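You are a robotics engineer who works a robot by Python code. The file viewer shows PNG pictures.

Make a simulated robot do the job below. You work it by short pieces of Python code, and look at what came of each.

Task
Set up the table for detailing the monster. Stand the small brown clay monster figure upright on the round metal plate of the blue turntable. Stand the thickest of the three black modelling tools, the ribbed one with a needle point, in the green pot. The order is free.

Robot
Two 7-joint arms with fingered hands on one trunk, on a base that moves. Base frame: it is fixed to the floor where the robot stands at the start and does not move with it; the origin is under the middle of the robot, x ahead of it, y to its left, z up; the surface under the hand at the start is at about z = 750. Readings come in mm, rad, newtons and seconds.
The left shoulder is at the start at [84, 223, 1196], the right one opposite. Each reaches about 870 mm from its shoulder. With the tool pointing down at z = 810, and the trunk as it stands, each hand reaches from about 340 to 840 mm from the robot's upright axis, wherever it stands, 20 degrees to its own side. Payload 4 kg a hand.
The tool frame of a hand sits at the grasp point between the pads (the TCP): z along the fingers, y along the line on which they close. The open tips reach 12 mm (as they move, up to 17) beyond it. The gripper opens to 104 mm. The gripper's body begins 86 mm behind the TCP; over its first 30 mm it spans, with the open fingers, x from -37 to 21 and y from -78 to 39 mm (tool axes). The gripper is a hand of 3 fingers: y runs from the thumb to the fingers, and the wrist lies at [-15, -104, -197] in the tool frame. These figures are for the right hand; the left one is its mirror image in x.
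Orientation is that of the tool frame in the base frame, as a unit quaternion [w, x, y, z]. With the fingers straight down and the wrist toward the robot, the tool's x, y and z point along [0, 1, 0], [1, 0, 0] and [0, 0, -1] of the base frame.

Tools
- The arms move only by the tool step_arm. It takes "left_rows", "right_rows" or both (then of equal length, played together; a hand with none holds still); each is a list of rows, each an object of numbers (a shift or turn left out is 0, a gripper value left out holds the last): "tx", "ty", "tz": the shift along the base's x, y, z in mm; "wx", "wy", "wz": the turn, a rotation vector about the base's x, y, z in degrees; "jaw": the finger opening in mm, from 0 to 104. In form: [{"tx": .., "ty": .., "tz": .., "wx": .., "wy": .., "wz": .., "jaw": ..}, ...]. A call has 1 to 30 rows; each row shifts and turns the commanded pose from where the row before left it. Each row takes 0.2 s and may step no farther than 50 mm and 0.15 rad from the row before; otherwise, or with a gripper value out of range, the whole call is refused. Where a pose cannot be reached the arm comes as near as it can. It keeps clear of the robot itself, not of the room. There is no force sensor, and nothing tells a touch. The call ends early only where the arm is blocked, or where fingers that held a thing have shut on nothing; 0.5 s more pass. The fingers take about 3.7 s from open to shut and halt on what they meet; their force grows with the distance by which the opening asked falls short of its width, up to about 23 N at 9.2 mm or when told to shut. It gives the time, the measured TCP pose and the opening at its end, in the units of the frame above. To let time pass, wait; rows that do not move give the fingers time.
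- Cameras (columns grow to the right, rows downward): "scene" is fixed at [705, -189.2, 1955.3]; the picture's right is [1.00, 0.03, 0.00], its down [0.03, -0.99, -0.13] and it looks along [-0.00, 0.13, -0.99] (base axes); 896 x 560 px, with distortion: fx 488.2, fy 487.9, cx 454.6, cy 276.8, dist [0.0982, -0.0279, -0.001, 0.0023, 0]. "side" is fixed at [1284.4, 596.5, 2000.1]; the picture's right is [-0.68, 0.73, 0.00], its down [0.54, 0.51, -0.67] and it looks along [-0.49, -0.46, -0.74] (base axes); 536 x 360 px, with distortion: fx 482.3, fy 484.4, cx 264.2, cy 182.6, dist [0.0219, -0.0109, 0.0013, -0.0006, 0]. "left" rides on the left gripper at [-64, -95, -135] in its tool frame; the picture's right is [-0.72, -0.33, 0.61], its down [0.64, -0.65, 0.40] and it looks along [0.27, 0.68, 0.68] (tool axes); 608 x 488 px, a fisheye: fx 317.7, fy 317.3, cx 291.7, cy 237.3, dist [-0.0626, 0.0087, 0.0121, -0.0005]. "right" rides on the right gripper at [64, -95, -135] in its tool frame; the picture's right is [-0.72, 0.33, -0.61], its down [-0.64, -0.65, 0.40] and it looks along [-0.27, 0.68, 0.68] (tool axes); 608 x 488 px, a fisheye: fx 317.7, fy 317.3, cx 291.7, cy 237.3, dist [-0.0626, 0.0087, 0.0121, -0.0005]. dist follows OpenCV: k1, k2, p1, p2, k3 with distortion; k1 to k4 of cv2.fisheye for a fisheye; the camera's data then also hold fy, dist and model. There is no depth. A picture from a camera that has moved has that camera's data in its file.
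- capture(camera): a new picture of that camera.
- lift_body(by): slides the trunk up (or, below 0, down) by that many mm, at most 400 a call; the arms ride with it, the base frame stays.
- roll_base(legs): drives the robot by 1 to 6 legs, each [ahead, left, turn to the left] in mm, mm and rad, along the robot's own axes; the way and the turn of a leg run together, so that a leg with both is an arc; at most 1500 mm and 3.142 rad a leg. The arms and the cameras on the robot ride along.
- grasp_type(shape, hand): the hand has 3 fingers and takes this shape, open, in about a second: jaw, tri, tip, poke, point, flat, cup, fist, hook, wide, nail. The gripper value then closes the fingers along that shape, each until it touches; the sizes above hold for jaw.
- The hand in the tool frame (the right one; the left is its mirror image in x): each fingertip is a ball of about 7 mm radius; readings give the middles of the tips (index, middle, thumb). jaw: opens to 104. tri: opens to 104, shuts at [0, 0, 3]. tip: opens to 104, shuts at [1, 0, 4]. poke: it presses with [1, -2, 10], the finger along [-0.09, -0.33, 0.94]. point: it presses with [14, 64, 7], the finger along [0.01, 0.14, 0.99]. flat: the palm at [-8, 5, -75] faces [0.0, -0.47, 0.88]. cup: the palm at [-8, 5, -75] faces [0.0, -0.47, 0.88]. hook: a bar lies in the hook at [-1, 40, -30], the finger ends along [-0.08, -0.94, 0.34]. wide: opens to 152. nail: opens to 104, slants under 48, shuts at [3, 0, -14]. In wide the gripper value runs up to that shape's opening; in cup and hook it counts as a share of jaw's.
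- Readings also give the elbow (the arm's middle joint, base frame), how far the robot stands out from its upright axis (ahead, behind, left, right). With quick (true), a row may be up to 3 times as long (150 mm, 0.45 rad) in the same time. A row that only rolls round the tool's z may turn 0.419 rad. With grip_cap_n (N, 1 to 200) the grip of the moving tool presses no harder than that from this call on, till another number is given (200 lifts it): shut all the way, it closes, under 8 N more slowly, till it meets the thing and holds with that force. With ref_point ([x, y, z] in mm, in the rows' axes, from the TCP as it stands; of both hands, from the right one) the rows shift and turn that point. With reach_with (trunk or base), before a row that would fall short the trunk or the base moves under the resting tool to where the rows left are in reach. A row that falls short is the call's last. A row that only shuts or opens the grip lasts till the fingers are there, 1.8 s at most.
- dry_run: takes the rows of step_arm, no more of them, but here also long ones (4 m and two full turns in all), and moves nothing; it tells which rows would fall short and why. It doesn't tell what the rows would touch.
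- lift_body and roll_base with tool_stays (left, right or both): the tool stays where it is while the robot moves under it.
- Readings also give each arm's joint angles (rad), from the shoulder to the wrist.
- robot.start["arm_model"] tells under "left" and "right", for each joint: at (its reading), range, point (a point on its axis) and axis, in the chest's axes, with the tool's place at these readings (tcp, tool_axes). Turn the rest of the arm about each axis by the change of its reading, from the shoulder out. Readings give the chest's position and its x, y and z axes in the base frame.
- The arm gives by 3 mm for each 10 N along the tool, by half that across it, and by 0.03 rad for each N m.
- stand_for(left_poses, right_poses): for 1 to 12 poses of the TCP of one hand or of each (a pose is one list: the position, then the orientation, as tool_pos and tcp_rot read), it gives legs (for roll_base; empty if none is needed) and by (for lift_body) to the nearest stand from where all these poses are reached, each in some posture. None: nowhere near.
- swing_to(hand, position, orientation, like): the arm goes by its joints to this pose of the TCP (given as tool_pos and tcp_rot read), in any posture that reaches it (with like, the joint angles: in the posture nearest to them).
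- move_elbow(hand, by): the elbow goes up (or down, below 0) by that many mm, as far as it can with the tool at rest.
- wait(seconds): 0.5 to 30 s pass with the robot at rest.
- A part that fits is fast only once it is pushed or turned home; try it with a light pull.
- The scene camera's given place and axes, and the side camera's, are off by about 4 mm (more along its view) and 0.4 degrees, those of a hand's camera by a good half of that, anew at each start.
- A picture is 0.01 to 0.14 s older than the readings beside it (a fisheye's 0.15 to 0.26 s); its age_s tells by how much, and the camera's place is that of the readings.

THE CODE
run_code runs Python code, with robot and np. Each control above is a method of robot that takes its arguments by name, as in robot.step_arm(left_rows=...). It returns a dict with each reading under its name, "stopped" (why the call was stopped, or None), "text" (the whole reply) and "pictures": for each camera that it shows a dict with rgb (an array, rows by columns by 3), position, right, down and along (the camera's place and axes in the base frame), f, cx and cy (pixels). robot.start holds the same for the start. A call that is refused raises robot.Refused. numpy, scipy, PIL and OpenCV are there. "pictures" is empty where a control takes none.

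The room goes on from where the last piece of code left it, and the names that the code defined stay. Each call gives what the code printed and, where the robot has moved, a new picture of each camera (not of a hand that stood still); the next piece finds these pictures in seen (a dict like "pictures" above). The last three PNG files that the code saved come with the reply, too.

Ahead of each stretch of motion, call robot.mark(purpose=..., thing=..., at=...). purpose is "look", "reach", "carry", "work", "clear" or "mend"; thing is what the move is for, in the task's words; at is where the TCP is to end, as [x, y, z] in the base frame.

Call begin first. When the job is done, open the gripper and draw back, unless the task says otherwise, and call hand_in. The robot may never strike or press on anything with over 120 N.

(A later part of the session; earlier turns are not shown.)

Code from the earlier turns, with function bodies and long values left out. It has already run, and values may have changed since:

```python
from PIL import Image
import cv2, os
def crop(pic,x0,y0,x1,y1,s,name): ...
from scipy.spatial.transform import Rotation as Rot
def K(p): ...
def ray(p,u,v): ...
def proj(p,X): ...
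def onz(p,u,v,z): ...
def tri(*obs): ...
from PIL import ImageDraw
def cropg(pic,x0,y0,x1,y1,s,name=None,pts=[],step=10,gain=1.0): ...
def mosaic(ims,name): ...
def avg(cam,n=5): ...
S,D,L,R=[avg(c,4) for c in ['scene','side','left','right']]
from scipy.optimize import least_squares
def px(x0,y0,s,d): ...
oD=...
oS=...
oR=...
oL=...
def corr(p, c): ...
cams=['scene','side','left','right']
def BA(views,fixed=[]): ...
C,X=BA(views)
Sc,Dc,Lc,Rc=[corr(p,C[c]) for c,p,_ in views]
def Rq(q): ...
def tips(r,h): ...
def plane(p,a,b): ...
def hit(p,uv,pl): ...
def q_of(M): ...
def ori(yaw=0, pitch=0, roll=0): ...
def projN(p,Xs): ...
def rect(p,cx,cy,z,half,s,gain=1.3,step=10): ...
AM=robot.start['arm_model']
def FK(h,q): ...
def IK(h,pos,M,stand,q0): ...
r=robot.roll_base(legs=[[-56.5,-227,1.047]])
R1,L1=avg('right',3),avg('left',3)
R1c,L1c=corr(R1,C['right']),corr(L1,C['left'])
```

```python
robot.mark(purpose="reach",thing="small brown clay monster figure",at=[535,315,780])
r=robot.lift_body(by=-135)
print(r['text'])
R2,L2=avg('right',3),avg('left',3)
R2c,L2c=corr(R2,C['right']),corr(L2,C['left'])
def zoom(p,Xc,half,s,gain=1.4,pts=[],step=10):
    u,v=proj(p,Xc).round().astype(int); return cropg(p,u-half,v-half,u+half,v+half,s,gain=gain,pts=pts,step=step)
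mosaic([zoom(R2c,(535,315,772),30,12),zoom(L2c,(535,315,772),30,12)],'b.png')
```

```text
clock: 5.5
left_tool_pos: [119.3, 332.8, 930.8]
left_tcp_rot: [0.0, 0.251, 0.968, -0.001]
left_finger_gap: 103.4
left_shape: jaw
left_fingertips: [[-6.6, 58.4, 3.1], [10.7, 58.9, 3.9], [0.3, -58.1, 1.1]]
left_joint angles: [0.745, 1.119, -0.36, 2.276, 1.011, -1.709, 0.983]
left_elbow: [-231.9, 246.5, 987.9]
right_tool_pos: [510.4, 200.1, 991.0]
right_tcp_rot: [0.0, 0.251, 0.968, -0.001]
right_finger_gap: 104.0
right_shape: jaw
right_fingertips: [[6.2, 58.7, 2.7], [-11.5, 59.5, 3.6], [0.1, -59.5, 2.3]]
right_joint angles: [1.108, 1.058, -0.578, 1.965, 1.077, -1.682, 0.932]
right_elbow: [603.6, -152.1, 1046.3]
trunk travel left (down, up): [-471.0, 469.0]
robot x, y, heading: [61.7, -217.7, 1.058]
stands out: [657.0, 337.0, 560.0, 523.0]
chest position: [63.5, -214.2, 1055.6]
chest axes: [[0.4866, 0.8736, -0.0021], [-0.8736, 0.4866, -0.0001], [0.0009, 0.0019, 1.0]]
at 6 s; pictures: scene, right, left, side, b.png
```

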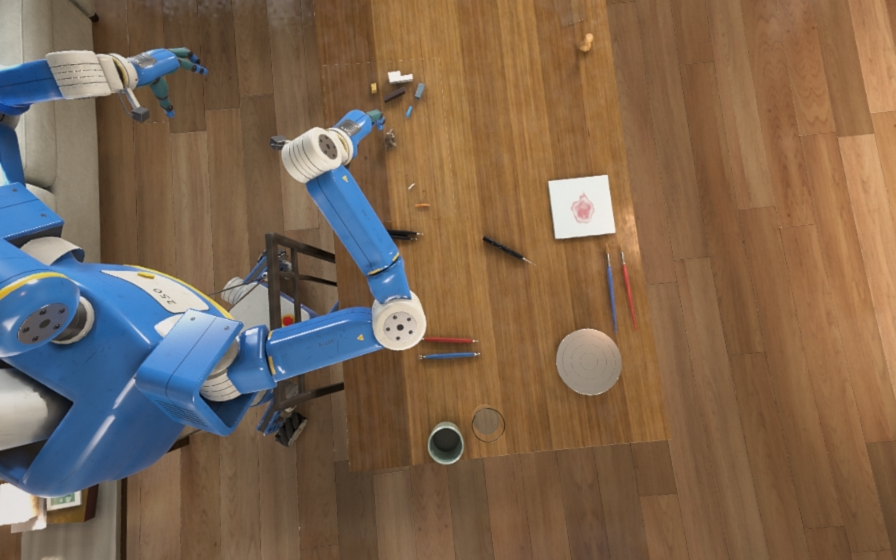

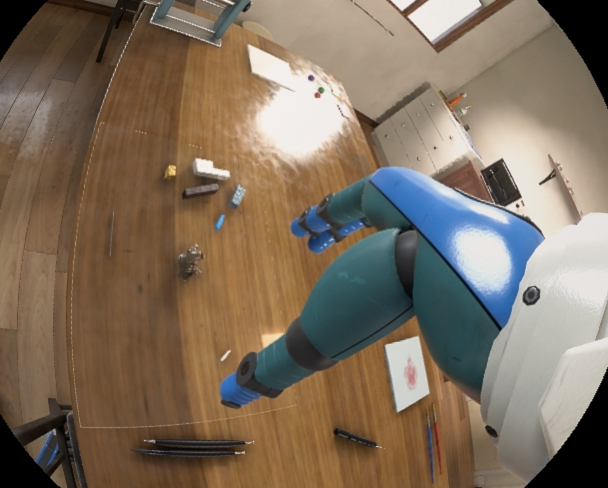

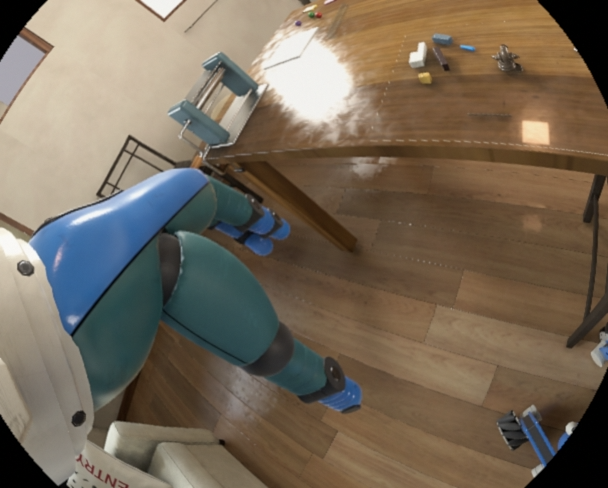

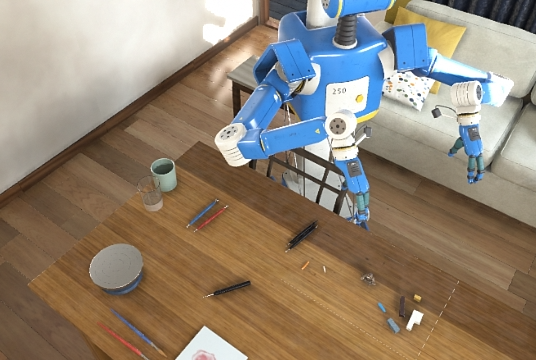

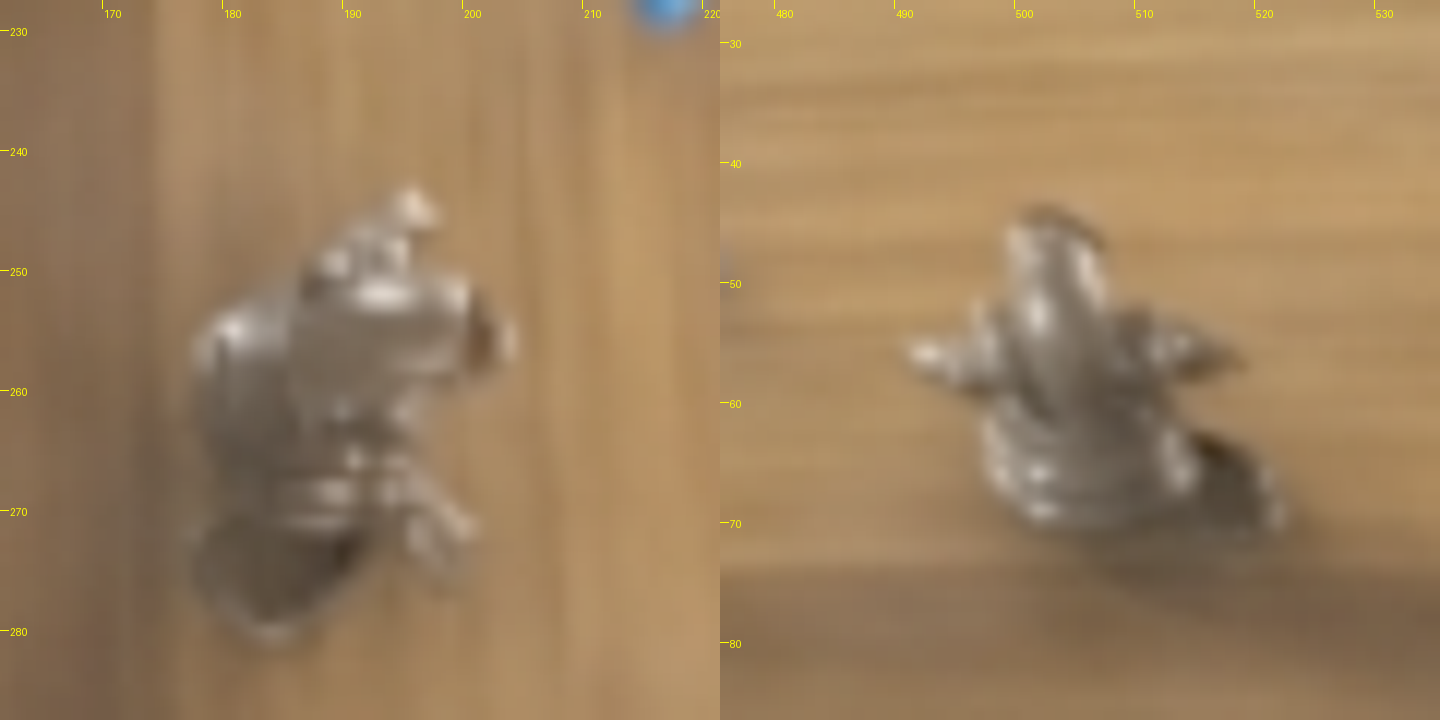

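```python
def upview(p,Xc,half,s,gain=1.4,pts=[],lines=True):
    Xc=np.array(Xc,float); d=Xc-p['position']; dist=np.linalg.norm(d); d/=dist
    rt=np.cross(d,[0,0,1]); rt/=np.linalg.norm(rt); up=np.cross(rt,d)
    n=int(2*half*s); a=-half+(np.arange(n)+.5)/s; A,B=np.meshgrid(a,-a)
    uv=projN(p,Xc+A[...,None]*rt+B[...,None]*up).astype(np.float32)
    im=cv2.remap(p['rgb'],uv[...,0],uv[...,1],cv2.INTER_LANCZOS4); im=Image.fromarray((255*(im/255.)**(1/gain)).astype(np.uint8))
    dr=ImageDraw.Draw(im); dr.text((5,5),'az %.0f el %.0f d %.0f'%(np.degrees(np.arctan2(d[1],d[0])),np.degrees(np.arcsin(-d[2])),dist),fill='yellow')
    for X_ in pts:
        e=np.array(X_,float)-p['position']; e=e*dist/(e@d); U=(e@rt+half)*s; V=(half-e@up)*s; dr.ellipse([U-2,V-2,U+2,V+2],fill='cyan')
    return im
def upuv(p,Xc,half,s,U,V):
    Xc=np.array(Xc,float); d=Xc-p['position']; d/=np.linalg.norm(d)
    rt=np.cross(d,[0,0,1]); rt/=np.linalg.norm(rt); up=np.cross(rt,d)
    return (p,*proj(p,Xc+(U/s-half)*rt+(half-V/s)*up))
def grid(ims,nc,name):
    w,h=ims[0].size; nr=(len(ims)+nc-1)//nc; m=Image.new('RGB',(w*nc,h*nr))
    for i,im in enumerate(ims): m.paste(im,(i%nc*w,i//nc*h))
    m.save(name)
grid([upview(p,(535,315,772),35,6) for p in (L2c,L1c,R2c,Lc,Sc,Dc)],3,'a.png')
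print('head',tri((R2c,199,255),(L2c,503,46.5),(L1c,516.5,108.5),(R1c,168,284)))
print('lump',tri((R2c,184,274),(L2c,517,68),(L1c,526,126),(R1c,159,298)))
print('body',tri((R2c,184,261),(L2c,505.5,65),(L1c,518,123),(R1c,158.5,288)))
print('armL',tri((R2c,196,244.5),(L2c,492.5,56),(L1c,506,114.5),(R1c,166.7,274.5)))
print('armR',tri((R2c,200,273),(L2c,518,56.5),(L1c,527,116),(R1c,170,296.5)))
```

```text
head (array([538.5, 316.5, 788.6]), [2.3, 0.5, 1.7, 0.6])
lump (array([532.8, 300.8, 753.1]), [2.1, 0.3, 1.6, 0.3])
body (array([529. , 316.5, 760.5]), [2.6, 1.9, 1.8, 0.5])
armL (array([540.5, 340.1, 767.8]), [1.7, 0.7, 1.9, 0.7])
armR (array([550. , 301.1, 763.7]), [0.6, 2.5, 0.5, 2.9])
at 6 s; pictures: a.png
```

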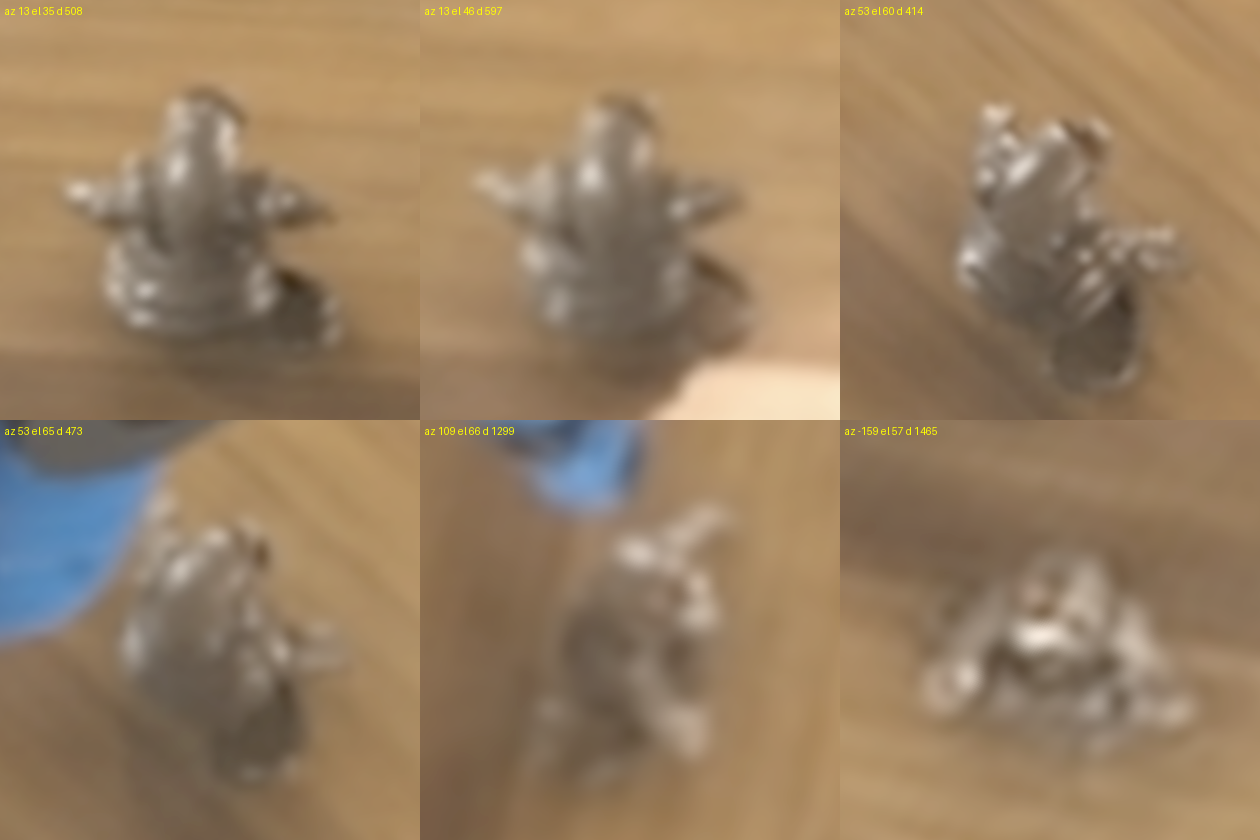

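```python
from scipy.interpolate import PchipInterpolator
from scipy.spatial.transform import Slerp
def pose(r,h='right'): return np.array(r[h+'_tool_pos'],float),Rq(r[h+'_tcp_rot']).as_matrix()
def plan(p0,M0_,wps,jaw=None,v=35,w=0.11,nmin=2):
    ps=[np.array(p0,float)]+[np.array(a,float) for a,_ in wps]; Ms=[M0_]
    for _,M in wps: Ms.append(Ms[-1] if M is None else M)
    Rs=Rot.from_matrix(np.array(Ms))
    d=[max(np.linalg.norm(ps[i+1]-ps[i])/v,(Rs[i+1]*Rs[i].inv()).magnitude()/w,1e-3) for i in range(len(ps)-1)]
    t=np.r_[0,np.cumsum(d)]; f=PchipInterpolator(t,np.array(ps)); sl=Slerp(t,Rs)
    n=max(nmin,int(np.ceil(t[-1]))+2)
    wt=np.ones(n)
    if n>=4: wt[[0,-1]]=.35; wt[[1,-2]]=.75
    ts=np.r_[0,np.cumsum(wt)]/wt.sum()*t[-1]; ts[-1]=t[-1]
    Pp=f(ts); RR=sl(ts); rows=[]
    for i in range(n):
        dp=Pp[i+1]-Pp[i]; dw=np.degrees((RR[i+1]*RR[i].inv()).as_rotvec())
        row=dict(zip(['tx','ty','tz','wx','wy','wz'],[float(x) for x in np.r_[dp,dw]]))
        if jaw is not None: row['jaw']=float(jaw)
        rows.append(row)
    return rows
def show(r):
    print('stopped',r['stopped']); 
    for k in ['clock','right_tool_pos','right_tcp_rot','right_finger_gap','right_fingertips','right_joint angles','right_elbow','chest position']: print(k,r[k])
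rows=plan(*pose(r),[((532,258,840),ori(85))],jaw=60)
print(len(rows),robot.dry_run(right_rows=rows)['text'])
robot.mark(purpose="reach",thing="small brown clay monster figure",at=[533,316,778])
r=robot.step_arm(right_rows=rows); show(r)
R3=avg('right',4); R3c=corr(R3,C['right'])
upview(R3c,(535,315,772),35,12).save('a.png')
```

```text
7 every row is in reach
right fingertips at the last pose, as now bent (base frame): [[531.0, 316.0, 838.0], [548.0, 315.0, 837.0], [527.0, 199.0, 839.0]]
stopped None
clock 8.0
right_tool_pos [530.7, 257.8, 841.2]
right_tcp_rot [-0.001, 0.045, 0.999, 0.001]
right_finger_gap 58.8
right_fingertips [[5.8, 37.1, 4.0], [-10.7, 36.8, 3.6], [-0.3, -37.4, 3.0]]
right_joint angles [0.885, 0.942, -0.677, 1.714, 1.051, -1.208, 0.38]
right_elbow [595.3, -158.7, 969.4]
chest position [63.7, -213.8, 1055.5]
at 8 s; pictures: scene, right, side, a.png
```

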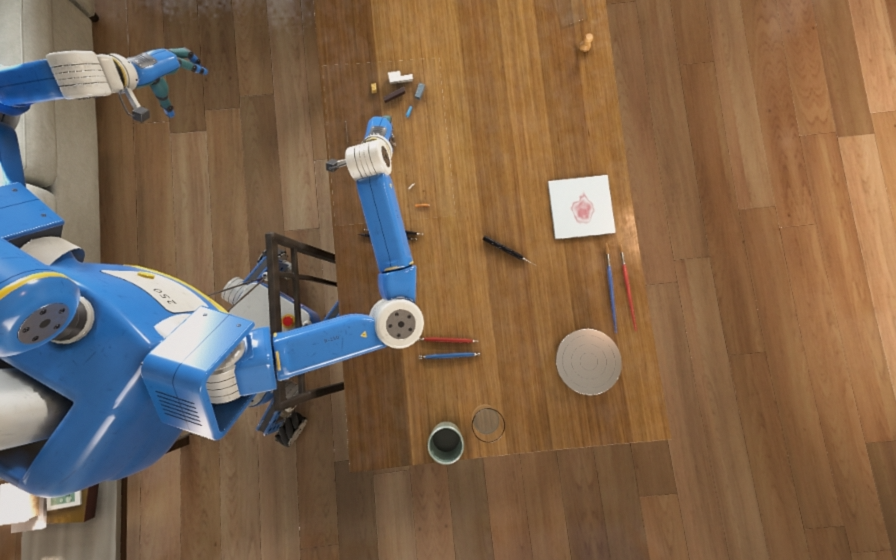

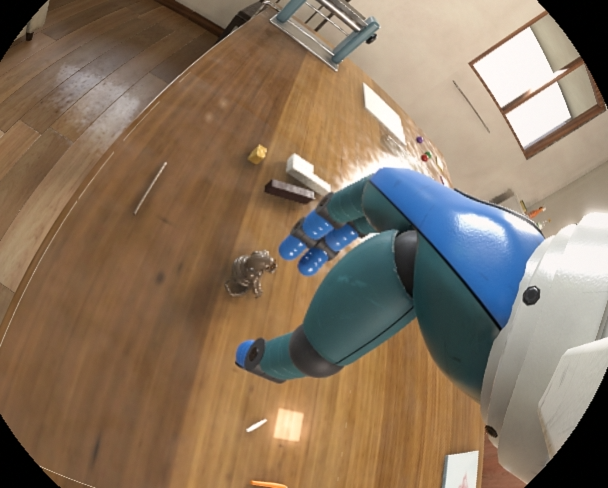

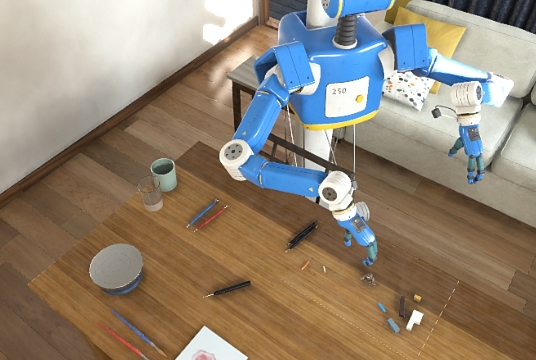

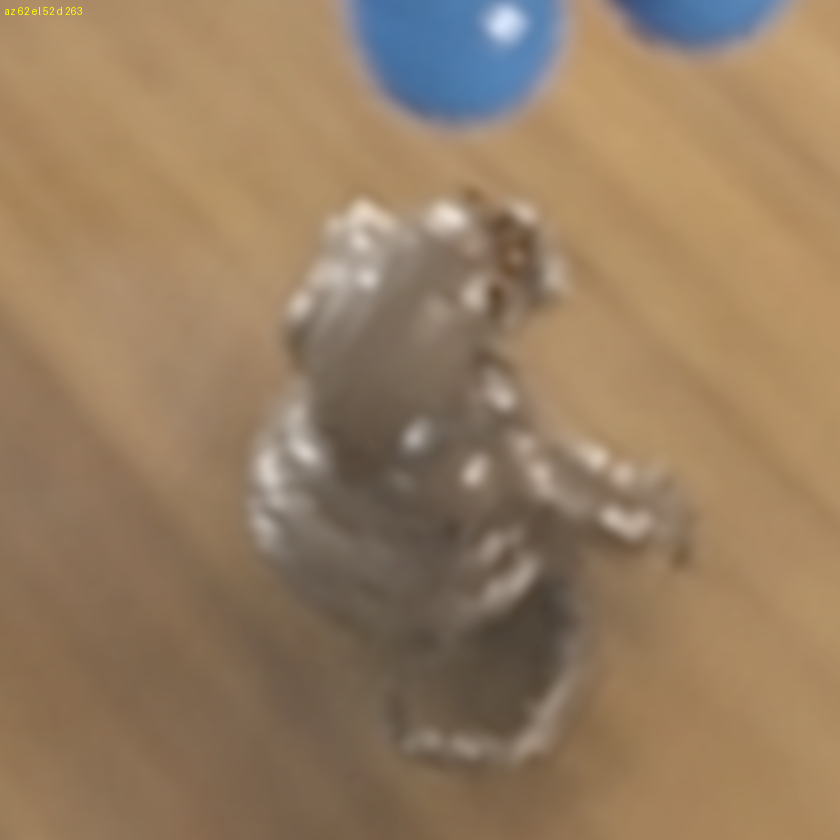

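```python
r3=r
knot=onz(R3c,160,277,753); print(knot)
allv=[('R1',R1c),('R2',R2c),('R3',R3c),('L',Lc),('L1',L1c)]
ims=[]
for n,p in allv:
    for k,Xk in [('yel',X['yel']),('lb',X['lb']),('w',X['w']),('knot',knot)]:
        im=zoom(p,Xk,16,9,gain=1.1,pts=[Xk]); u,v=proj(p,Xk).round().astype(int); print(n,k,u-16,v-16)
        ims.append(im)
grid(ims,4,'a.png')
cropg(R3c,220,220,340,380,7,'b.png',pts=tips(r,'right'))
```

```text
[474.99 269.72 753.  ]
R1 yel 132 197
R1 lb 173 238
R1 w 176 345
R1 knot 109 293
R2 yel 156 154
R2 lb 205 204
R2 w 212 337
R2 knot 125 270
R3 yel 243 137
R3 lb 289 223
R3 w 243 409
R3 knot 144 261
L yel 293 418
L lb 301 357
L w 396 281
L knot 396 374
L1 yel 433 113
L1 lb 469 85
L1 w 562 94
L1 knot 523 139
at 8 s; pictures: a.png, b.png
```

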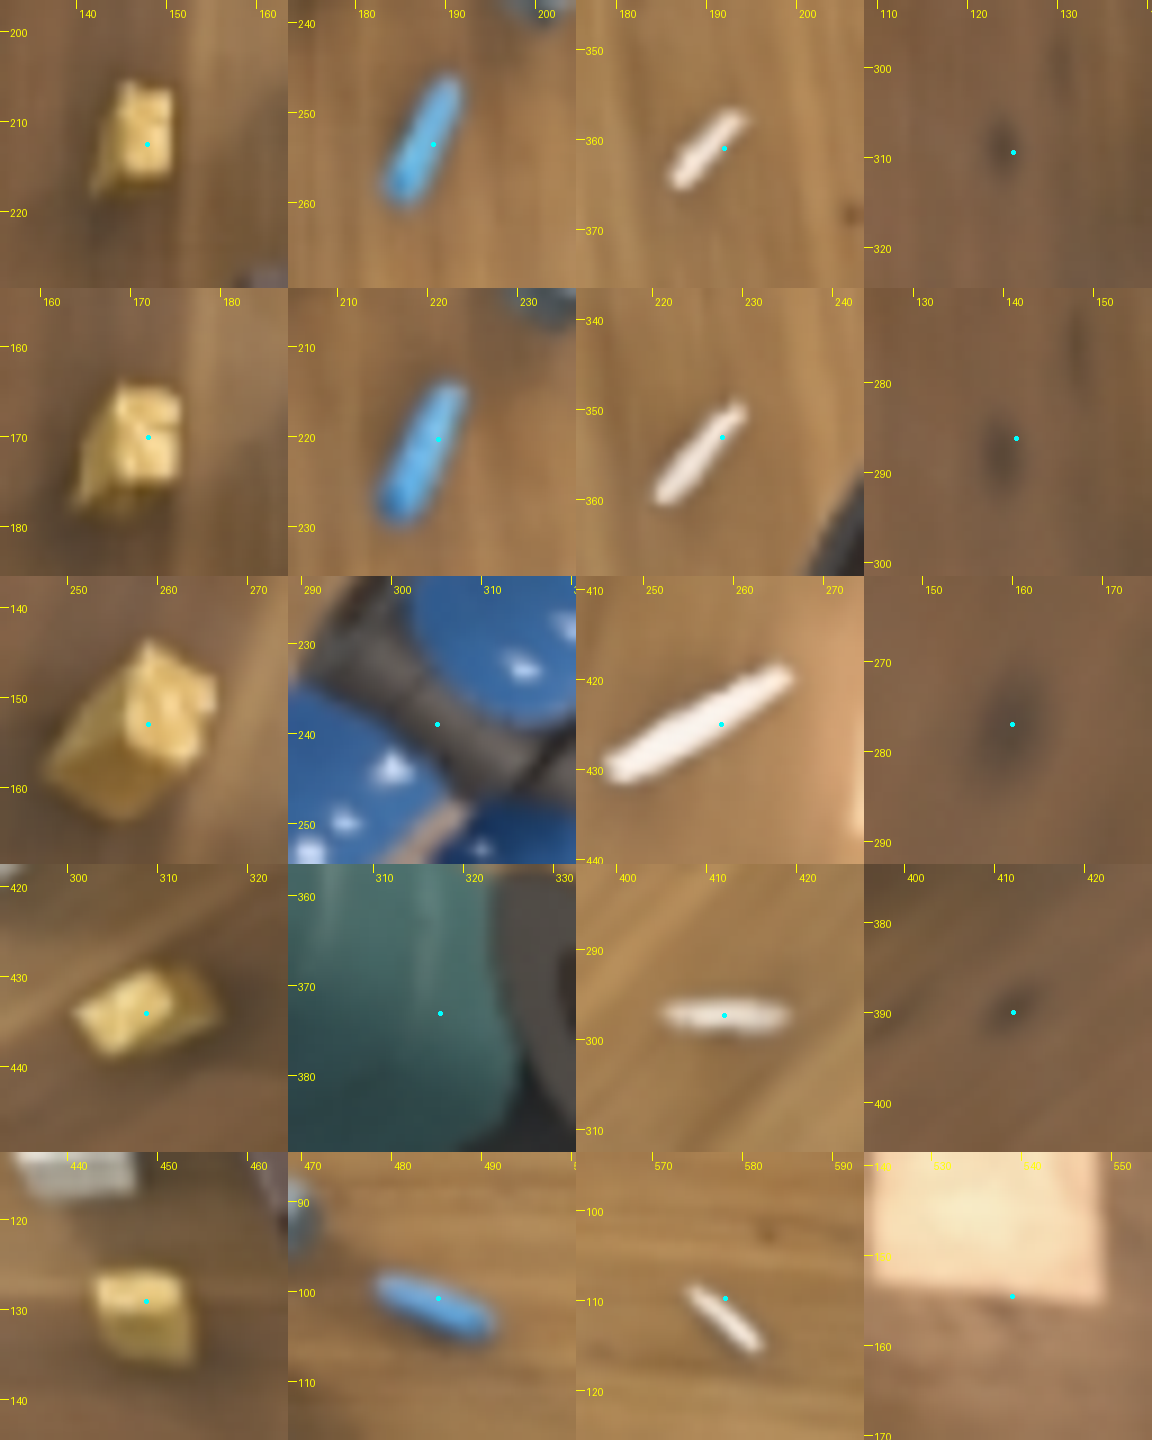

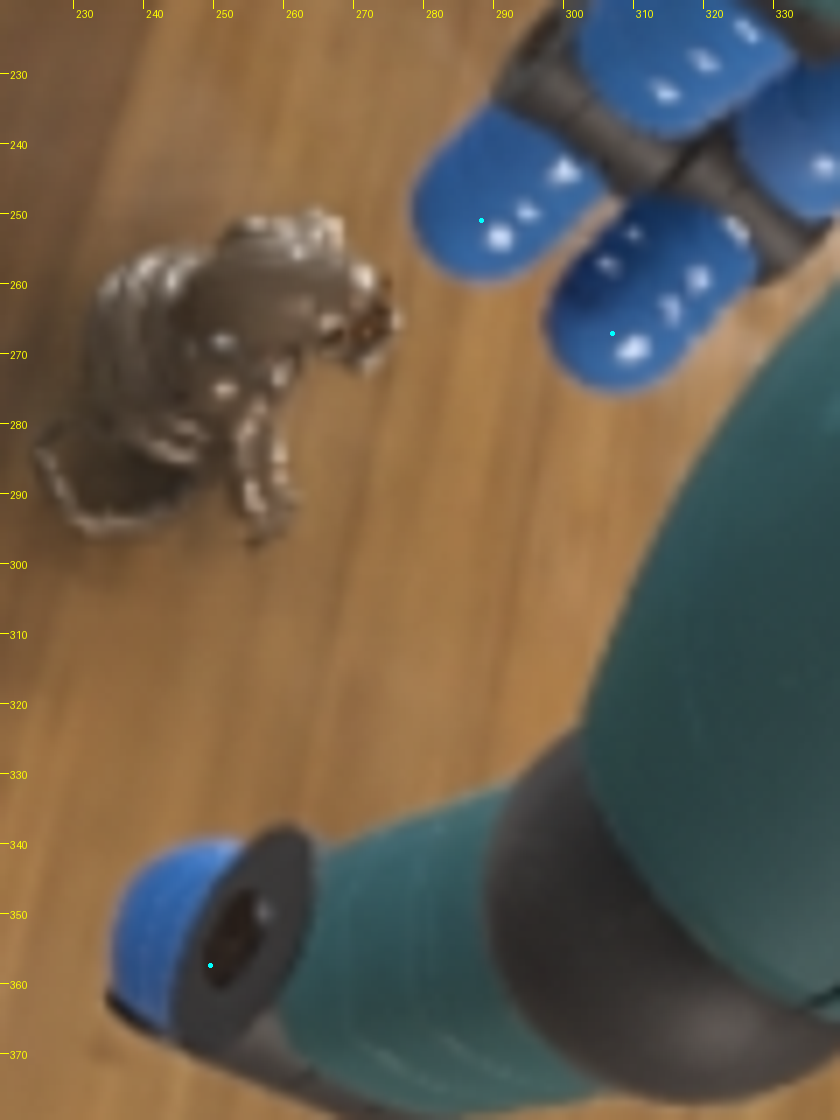

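```python
def cell(x0,y0,col,row,U,V): return (x0+(U-288*col)/9-.5,y0+(V-288*row)/9-.5)
oR1=dict(yt=cell(132,197,0,0,146,132),lb=cell(173,238,1,0,424,140),w=cell(176,345,2,0,709,149),knot=cell(109,293,3,0,1003,148))
oR1.update(px(110,190,5,dict(o=(487,1001),kf=(512,1206),kn=(84,1172),B=(1331,786),C=(1379,1046),D=(1196,1127),butt=(878,1189),neck=(1077,1265))))
oR2=dict(yt=cell(156,154,0,1,148,433),lb=cell(205,204,1,1,422,452),w=cell(212,337,2,1,701,453),knot=cell(125,270,3,1,1003,452))
oR3=dict(yt=cell(243,137,0,2,168,708),w=cell(243,409,2,2,700,724),knot=cell(144,261,3,2,1009,729))
oL.update(yt=cell(293,418,0,3,126,1010),knot=cell(396,374,3,3,1010,1009))
oL1=dict(yt=cell(433,113,0,4,139,1290),lb=cell(469,85,1,4,436,1306),w=cell(562,94,2,4,725,1319))
views=[('scene',S,oS),('side',D,oD),('left',L,oL),('right',R,oR),('right',R1,oR1),('right',R2,oR2),('right',R3,oR3),('left',L1,oL1)]
def BA2(views,fixed=[]):
    names=sorted({k for _,_,o in views for k in o if sum(k in v[2] for v in views)>1})
    X0=[tri(*[(p,*o[n]) for _,p,o in views if n in o])[0] for n in names]; nv=len(views)
    def un(x): return dict(zip(cams,x[:24].reshape(4,6))),x[24:24+6*nv].reshape(-1,6),dict(zip(names,x[24+6*nv:].reshape(-1,3)))
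    def f(x):
        C,E,X=un(x); r=[]
        for (c,p,o),e in zip(views,E):
            q=corr(p,C[c]+e); ns=[n for n in o if n in X]
            r+=list(((projN(q,np.array([X[n] for n in ns]))-np.array([o[n] for n in ns]))/0.4).ravel())
            r+=list(e/np.array([.8,.8,.8,.12,.12,.12]))
        for c,p,Xf,uv in fixed: r+=list((proj(corr(p,C[c]),Xf)-uv)/1.2)
        for c in cams:
            s=np.array([3,3,5,.3,.3,.3]) if c in('scene','side') else np.array([1.7,1.7,2.2,.18,.18,.18])
            r+=list(C[c]/s)
        return np.array(r)
    s=least_squares(f,np.r_[np.zeros(24+6*nv),np.ravel(X0)]); print('rms',np.sqrt(np.mean(s.fun**2)))
    C,E,X=un(s.x); return C,[corr(p,C[c]+e) for (c,p,o),e in zip(views,E)],X,E
t3=tips(r3,'right'); t0=tips(robot.start,'right'); tl=tips(robot.start,'left')
fixed=[('right',R3,t3[0],(288.7,249.3)),('right',R3,t3[1],(307.3,265.7)),('right',R,t0[0],(299.7,227)),('right',R,t0[1],(316.7,243.2)),('left',L,tl[0],(279.5,229)),('left',L,tl[1],(262.5,245.3))]
C,V,X,E=BA2(views,fixed)
for k in C: print(k,C[k])
print(E)
for k in X: print(k,X[k])
Sc,Dc,Lc,Rc,R1c,R2c,R3c,L1c=V; L2c=corr(L2,C['left']+E[7])
print('plate',tri((Sc,588.3,361.1),(Dc,115.8,265.3),(Lc,422.5,36.5)))
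print('pot',tri((Sc,445.4,445),(Dc,162.3,165.5)))
print('red',tri((R2c,201.5,255.5),(R3c,272,266),(Lc,356.7,366),(Sc,390.7,135)))
grid([upview(p,(535,315,772),35,7) for p in (L2c,L1c,R2c,R3c,Sc,Dc)],3,'a.png')
```

```text
rms 0.4681608697494499
scene [ 1.06  0.31 -4.14  0.11  0.41  0.27]
side [-0.26  0.43 -0.5  -0.11  0.02 -0.06]
left [ 0.19 -1.78  0.77  0.02  0.1  -0.07]
right [ 0.49  1.79 -2.28 -0.03  0.08  0.02]
[[ 0.08  0.02 -0.11  0.02  0.07  0.04]
 [-0.02  0.03 -0.01 -0.02  0.   -0.01]
 [ 0.62  0.5   0.27 -0.04  0.04 -0.  ]
 [-0.01  0.11 -0.22 -0.05 -0.02 -0.01]
 [ 0.5   0.24  0.2  -0.02  0.02 -0.07]
 [ 0.4  -0.77  0.21  0.13  0.08  0.05]
 [-0.36 -0.08 -0.45  0.01 -0.04  0.02]
 [ 0.19 -0.04 -0.11 -0.02  0.07 -0.03]]
A [940.04 218.57 760.43]
B [1087.58  237.28  761.57]
C [1106.34   90.03  761.36]
D [958.34  70.72 761.82]
bf [ 773.14 -218.52  760.4 ]
bn [ 632.74 -229.76  761.27]
butt [779.91  69.22 760.83]
kf [627.41  74.14 761.13]
kn [482.41  81.2  759.87]
knot [476.12 269.14 750.99]
lb [582.05 392.89 757.19]
neck [877.44  18.7  763.55]
o [623.84 148.05 758.14]
rf [ 768.9  -187.66  760.32]
rn [ 627.24 -186.42  759.66]
w [594.71 197.2  756.49]
yel [490.25 450.72 761.03]
yt [491.43 450.34 766.98]
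plate (array([1023.3, -228. ,  808.4]), [1.1, 1.8, 1.4])
pot (array([ 699.3, -414.1,  845. ]), [1.0, 1.0])
red (array([543.4, 312.9, 791.5]), [1.0, 0.5, 1.3, 0.7])
at 8 s; pictures: a.png
```

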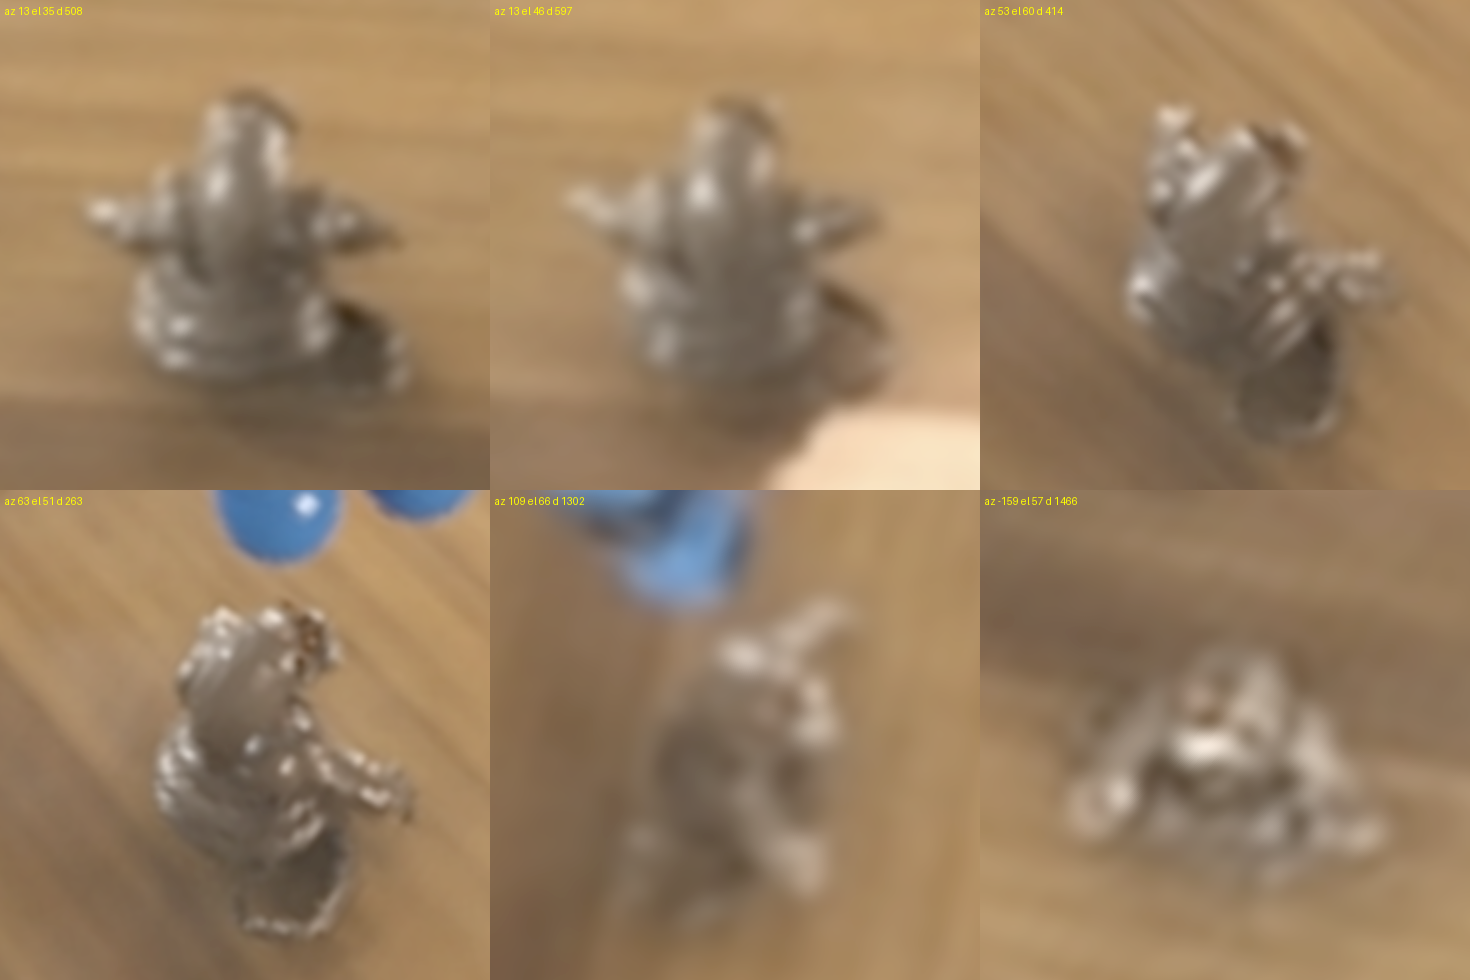

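```python
polys=[
 [(245,88),(280,100),(297,125),(292,185),(330,190),(370,212),(400,240),(330,250),(325,295),(385,320),(408,370),(395,395),(310,375),(240,382),(165,370),(132,325),(140,280),(162,252),(85,215),(95,198),(145,200),(160,168),(195,170),(205,110)],
 [(740,98),(775,110),(780,190),(870,200),(880,222),(820,252),(820,280),(880,310),(895,350),(870,385),(800,370),(730,385),(660,370),(625,320),(620,275),(640,240),(565,200),(575,182),(630,190),(650,175),(685,172),(695,115)],
 [(1175,103),(1198,120),(1205,150),(1245,123),(1295,128),(1308,160),(1285,195),(1295,245),(1375,255),(1400,290),(1385,312),(1332,305),(1340,420),(1285,445),(1240,420),(1230,372),(1170,345),(1128,300),(1135,255),(1152,220),(1148,160),(1160,110)],
 [(222,608),(245,618),(275,605),(320,608),(340,655),(305,690),(315,735),(395,765),(412,815),(370,812),(342,800),(348,890),(320,935),(245,932),(232,870),(185,845),(156,800),(160,745),(185,710),(178,670),(200,622)],
 [(830,598),(852,612),(810,660),(838,715),(835,750),(810,780),(800,820),(828,860),(820,895),(770,880),(740,920),(680,932),(620,905),(622,830),(645,800),(650,735),(690,665),(735,635),(775,635)],
 [(1235,645),(1280,660),(1292,705),(1320,708),(1345,780),(1388,825),(1375,852),(1320,850),(1290,880),(1220,880),(1150,850),(1125,825),(1085,838),(1068,800),(1075,715),(1130,680),(1190,675)]]
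vs=(L2c,L1c,R2c,R3c,Sc,Dc)
a=np.radians(13); F=np.array([np.cos(a),np.sin(a),0]); Lf=np.array([-np.sin(a),np.cos(a),0])
f_,l_,z_=np.meshgrid(np.arange(-25,25.1,.5),np.arange(-30,30.1,.5),np.arange(753,803,.5),indexing='ij')
G=np.array([535,315,0])+f_[...,None]*F+l_[...,None]*Lf+z_[...,None]*np.array([0,0,1.])
occ=np.ones(f_.shape,bool)
for i,(p,pl) in enumerate(zip(vs,polys)):
    m=np.zeros((490,490),np.uint8); cv2.fillPoly(m,[np.array(pl)-[490*(i%3),490*(i//3)]],1); k=7 if i<4 else 17; m=cv2.dilate(m,np.ones((k,k),np.uint8))
    Xc=np.array([535,315,772.]); d=Xc-p['position']; dist=np.linalg.norm(d); d/=dist; rt=np.cross(d,[0,0,1]); rt/=np.linalg.norm(rt); up=np.cross(rt,d)
    e=G-p['position']; e=e*dist/(e@d)[...,None]; U=np.clip(((e@rt+35)*7).astype(int),0,489); W=np.clip(((35-e@up)*7).astype(int),0,489)
    occ&=m[W,U]>0
ims=[]
for z in range(755,797,4):
    k=int((z-753)*2); o=occ[:,:,k]
    if o.any(): print(z,'f',f_[:,:,k][o].min(),f_[:,:,k][o].max(),'l',l_[:,:,k][o].min(),l_[:,:,k][o].max())
    im=Image.fromarray((o.T[::-1]*200).astype(np.uint8)).resize((303,363)).convert('RGB'); d=ImageDraw.Draw(im); d.text((4,4),str(z)); d.line([151,0,151,363],fill='red'); d.line([0,181,303,181],fill='red'); ims.append(im)
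ims.append(Image.fromarray((occ[:,54:66].any(1).T[::-1]*200).astype(np.uint8)).resize((303,300)).convert('RGB'))
grid(ims,4,'a.png')
```

```text
755 f -12.0 14.5 l -23.5 16.5
759 f -15.5 15.0 l -23.0 16.0
763 f -14.5 15.5 l -21.5 15.5
767 f -13.5 15.5 l -21.5 24.0
771 f -13.0 15.5 l -21.0 22.0
775 f -13.0 15.5 l -20.0 19.5
779 f -12.0 16.0 l -18.0 14.0
783 f -9.5 15.5 l -12.5 12.0
787 f -7.0 14.5 l -6.5 9.0
791 f -4.0 11.0 l -6.0 6.5
795 f -1.5 6.0 l -4.5 5.0
at 8 s; pictures: a.png
```

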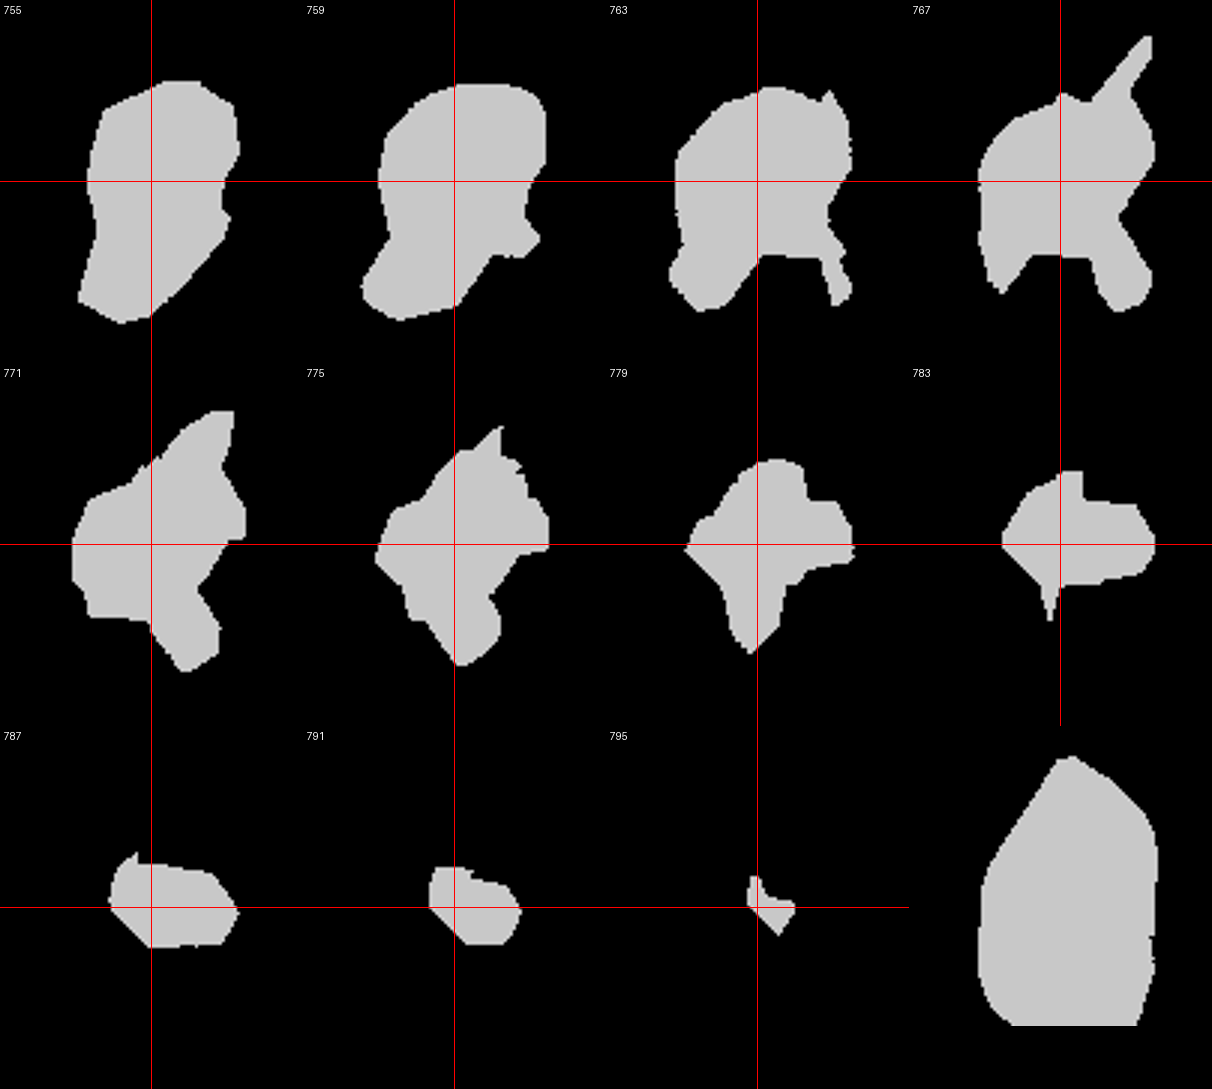

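```python
c0=np.array([535,315,0.])
def fl(P_): return np.array([(P_-c0)@F,(P_-c0)@Lf,P_[2]]).round(1)
Xc=(535,315,772)
for nm,p,a_,b_ in [('L2',L2c,(248,110),(236,250)),('L1',L1c,(736-490,120),(729-490,250))]:
    pl=plane(p,upuv(p,Xc,35,7,*a_)[1:],upuv(p,Xc,35,7,*b_)[1:])
    for UV in [(365,410),(395,335),(440,270),(510,255),(550,275)]:
        print(nm,'R3',UV,fl(hit(R3c,upuv(R3c,Xc,35,12,*UV)[1:],pl)))
    for UV in [(1212,240),(1235,190),(1255,155),(1282,150)]:
        print(nm,'R2',UV,fl(hit(R2c,upuv(R2c,Xc,35,7,UV[0]-980,UV[1])[1:],pl)))
pts=[c0+f*F+l*Lf+[0,0,z] for f,l,z in [(-3,1,778),(1,1,785),(5,.5,789)]]+[c0+(1+14*np.cos(t))*F+(1.5+14*np.sin(t))*Lf+[0,0,757] for t in np.arange(0,6.28,.5)]
grid([upview(p,Xc,35,7,pts=pts) for p in (L2c,L1c,R2c,R3c,Sc,Dc)],3,'a.png')
```

```text
L2 R3 (365, 410) [ -5.    1.1 776.3]
L2 R3 (395, 335) [ -2.3   0.4 784.4]
L2 R3 (440, 270) [  1.9  -0.1 789.6]
L2 R3 (510, 255) [  9.4  -0.2 786. ]
L2 R3 (550, 275) [ 14.2   0.  779.8]
L2 R2 (1212, 240) [ -1.5   1.1 774.2]
L2 R2 (1235, 190) [  2.5   0.3 783.6]
L2 R2 (1255, 155) [  6.2  -0.3 788.8]
L2 R2 (1282, 150) [ 12.5  -0.1 782.3]
L1 R3 (365, 410) [ -5.2   0.9 776.7]
L1 R3 (395, 335) [ -2.2   0.5 784.3]
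L1 R3 (440, 270) [  2.2   0.1 789.3]
L1 R3 (510, 255) [  9.5  -0.  785.8]
L1 R3 (550, 275) [ 14.2   0.  779.8]
L1 R2 (1212, 240) [ -1.9   0.8 775. ]
L1 R2 (1235, 190) [  2.6   0.3 783.5]
L1 R2 (1255, 155) [  6.5  -0.  788.2]
L1 R2 (1282, 150) [ 12.6   0.  782.1]
at 8 s; pictures: a.png
```

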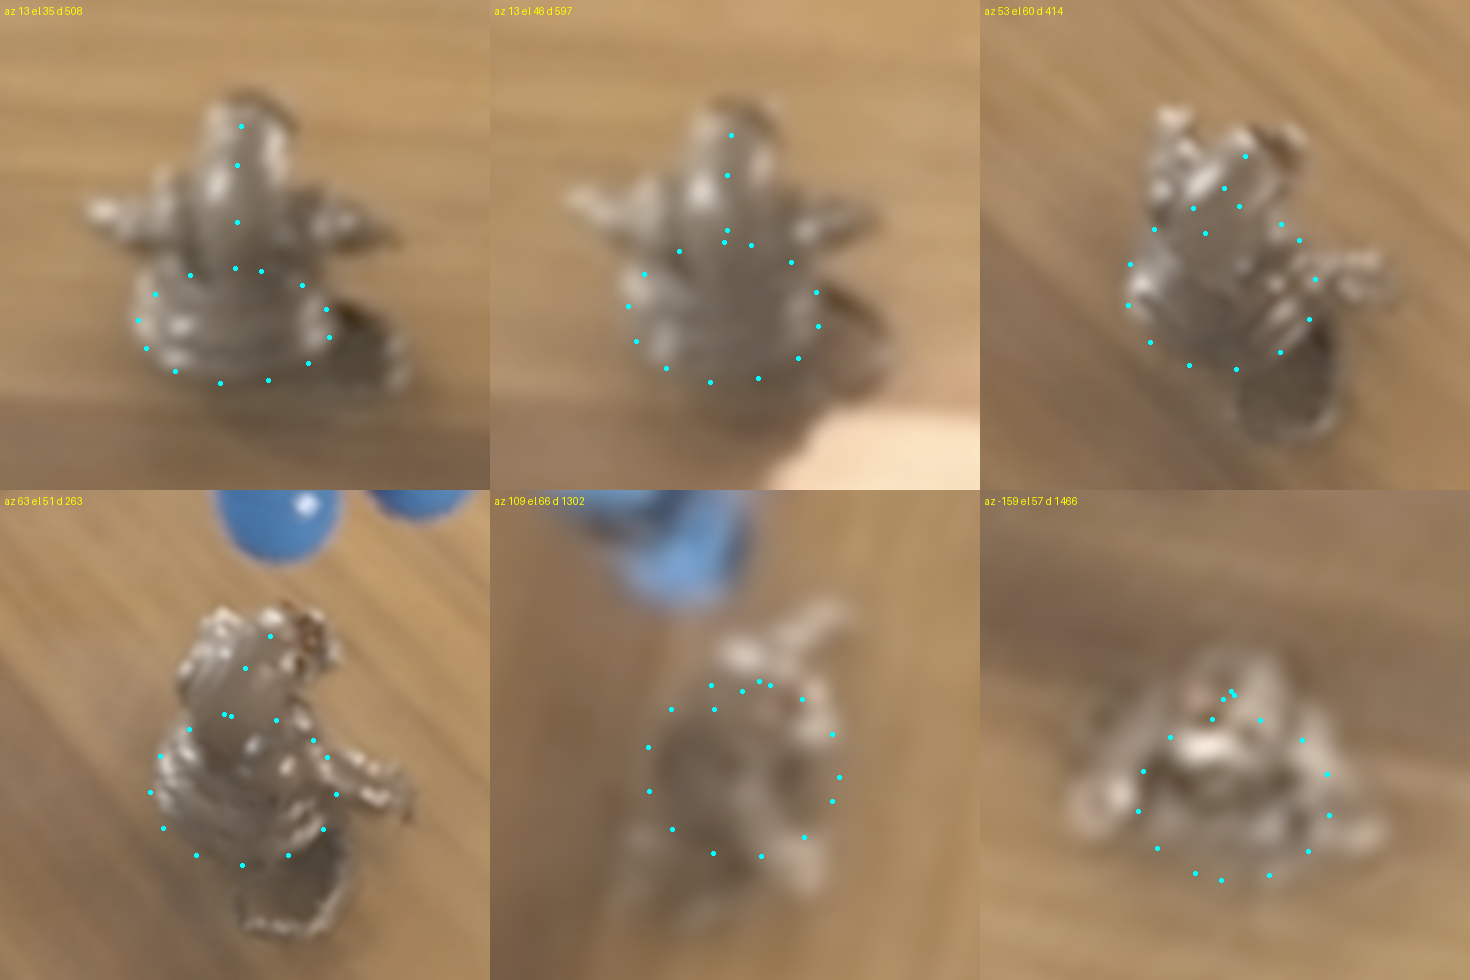

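```python
g=c0+3*F+0.3*Lf+[0,0,790]; print(g)
robot.mark(purpose="reach",thing="small brown clay monster figure",at=[float(v) for v in g])
r=robot.grasp_type(shape='tip',hand='right'); show(r)
rows=plan(*pose(r),[(g+[0,-12,38],ori(99)),(g+[0,0,20],ori(103))],jaw=34,v=18,w=0.07)
r=robot.step_arm(right_rows=rows); show(r)
R4=avg('right',3); R4c=corr(R4,C['right']); r4=r
mosaic([upview(R4c,(535,315,785),45,9,pts=pts+tips(r,'right')),upview(avg('side',2),(535,315,785),45,6)],'a.png')
```

```text
[537.86 315.97 790.  ]
stopped None
clock 8.9
right_tool_pos [530.8, 257.7, 841.5]
right_tcp_rot [-0.001, 0.045, 0.999, 0.001]
right_finger_gap 103.1
right_fingertips [[1.1, 57.8, 2.2], [-9.5, -2.9, -45.2], [-0.3, -58.1, 2.0]]
right_joint angles [0.885, 0.942, -0.677, 1.716, 1.051, -1.208, 0.38]
right_elbow [595.3, -158.7, 969.4]
chest position [63.7, -213.8, 1055.5]
stopped None
clock 10.9
right_tool_pos [539.4, 316.0, 810.9]
right_tcp_rot [0.0, -0.113, 0.994, -0.002]
right_finger_gap 29.7
right_fingertips [[0.1, 22.7, 4.8], [-9.4, -4.2, -47.3], [0.0, -23.9, 3.0]]
right_joint angles [0.983, 0.77, -0.712, 1.321, 1.265, -1.119, -0.182]
right_elbow [570.2, -100.9, 963.5]
chest position [64.2, -212.2, 1055.7]
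at 11 s; pictures: scene, right, side, a.png
```

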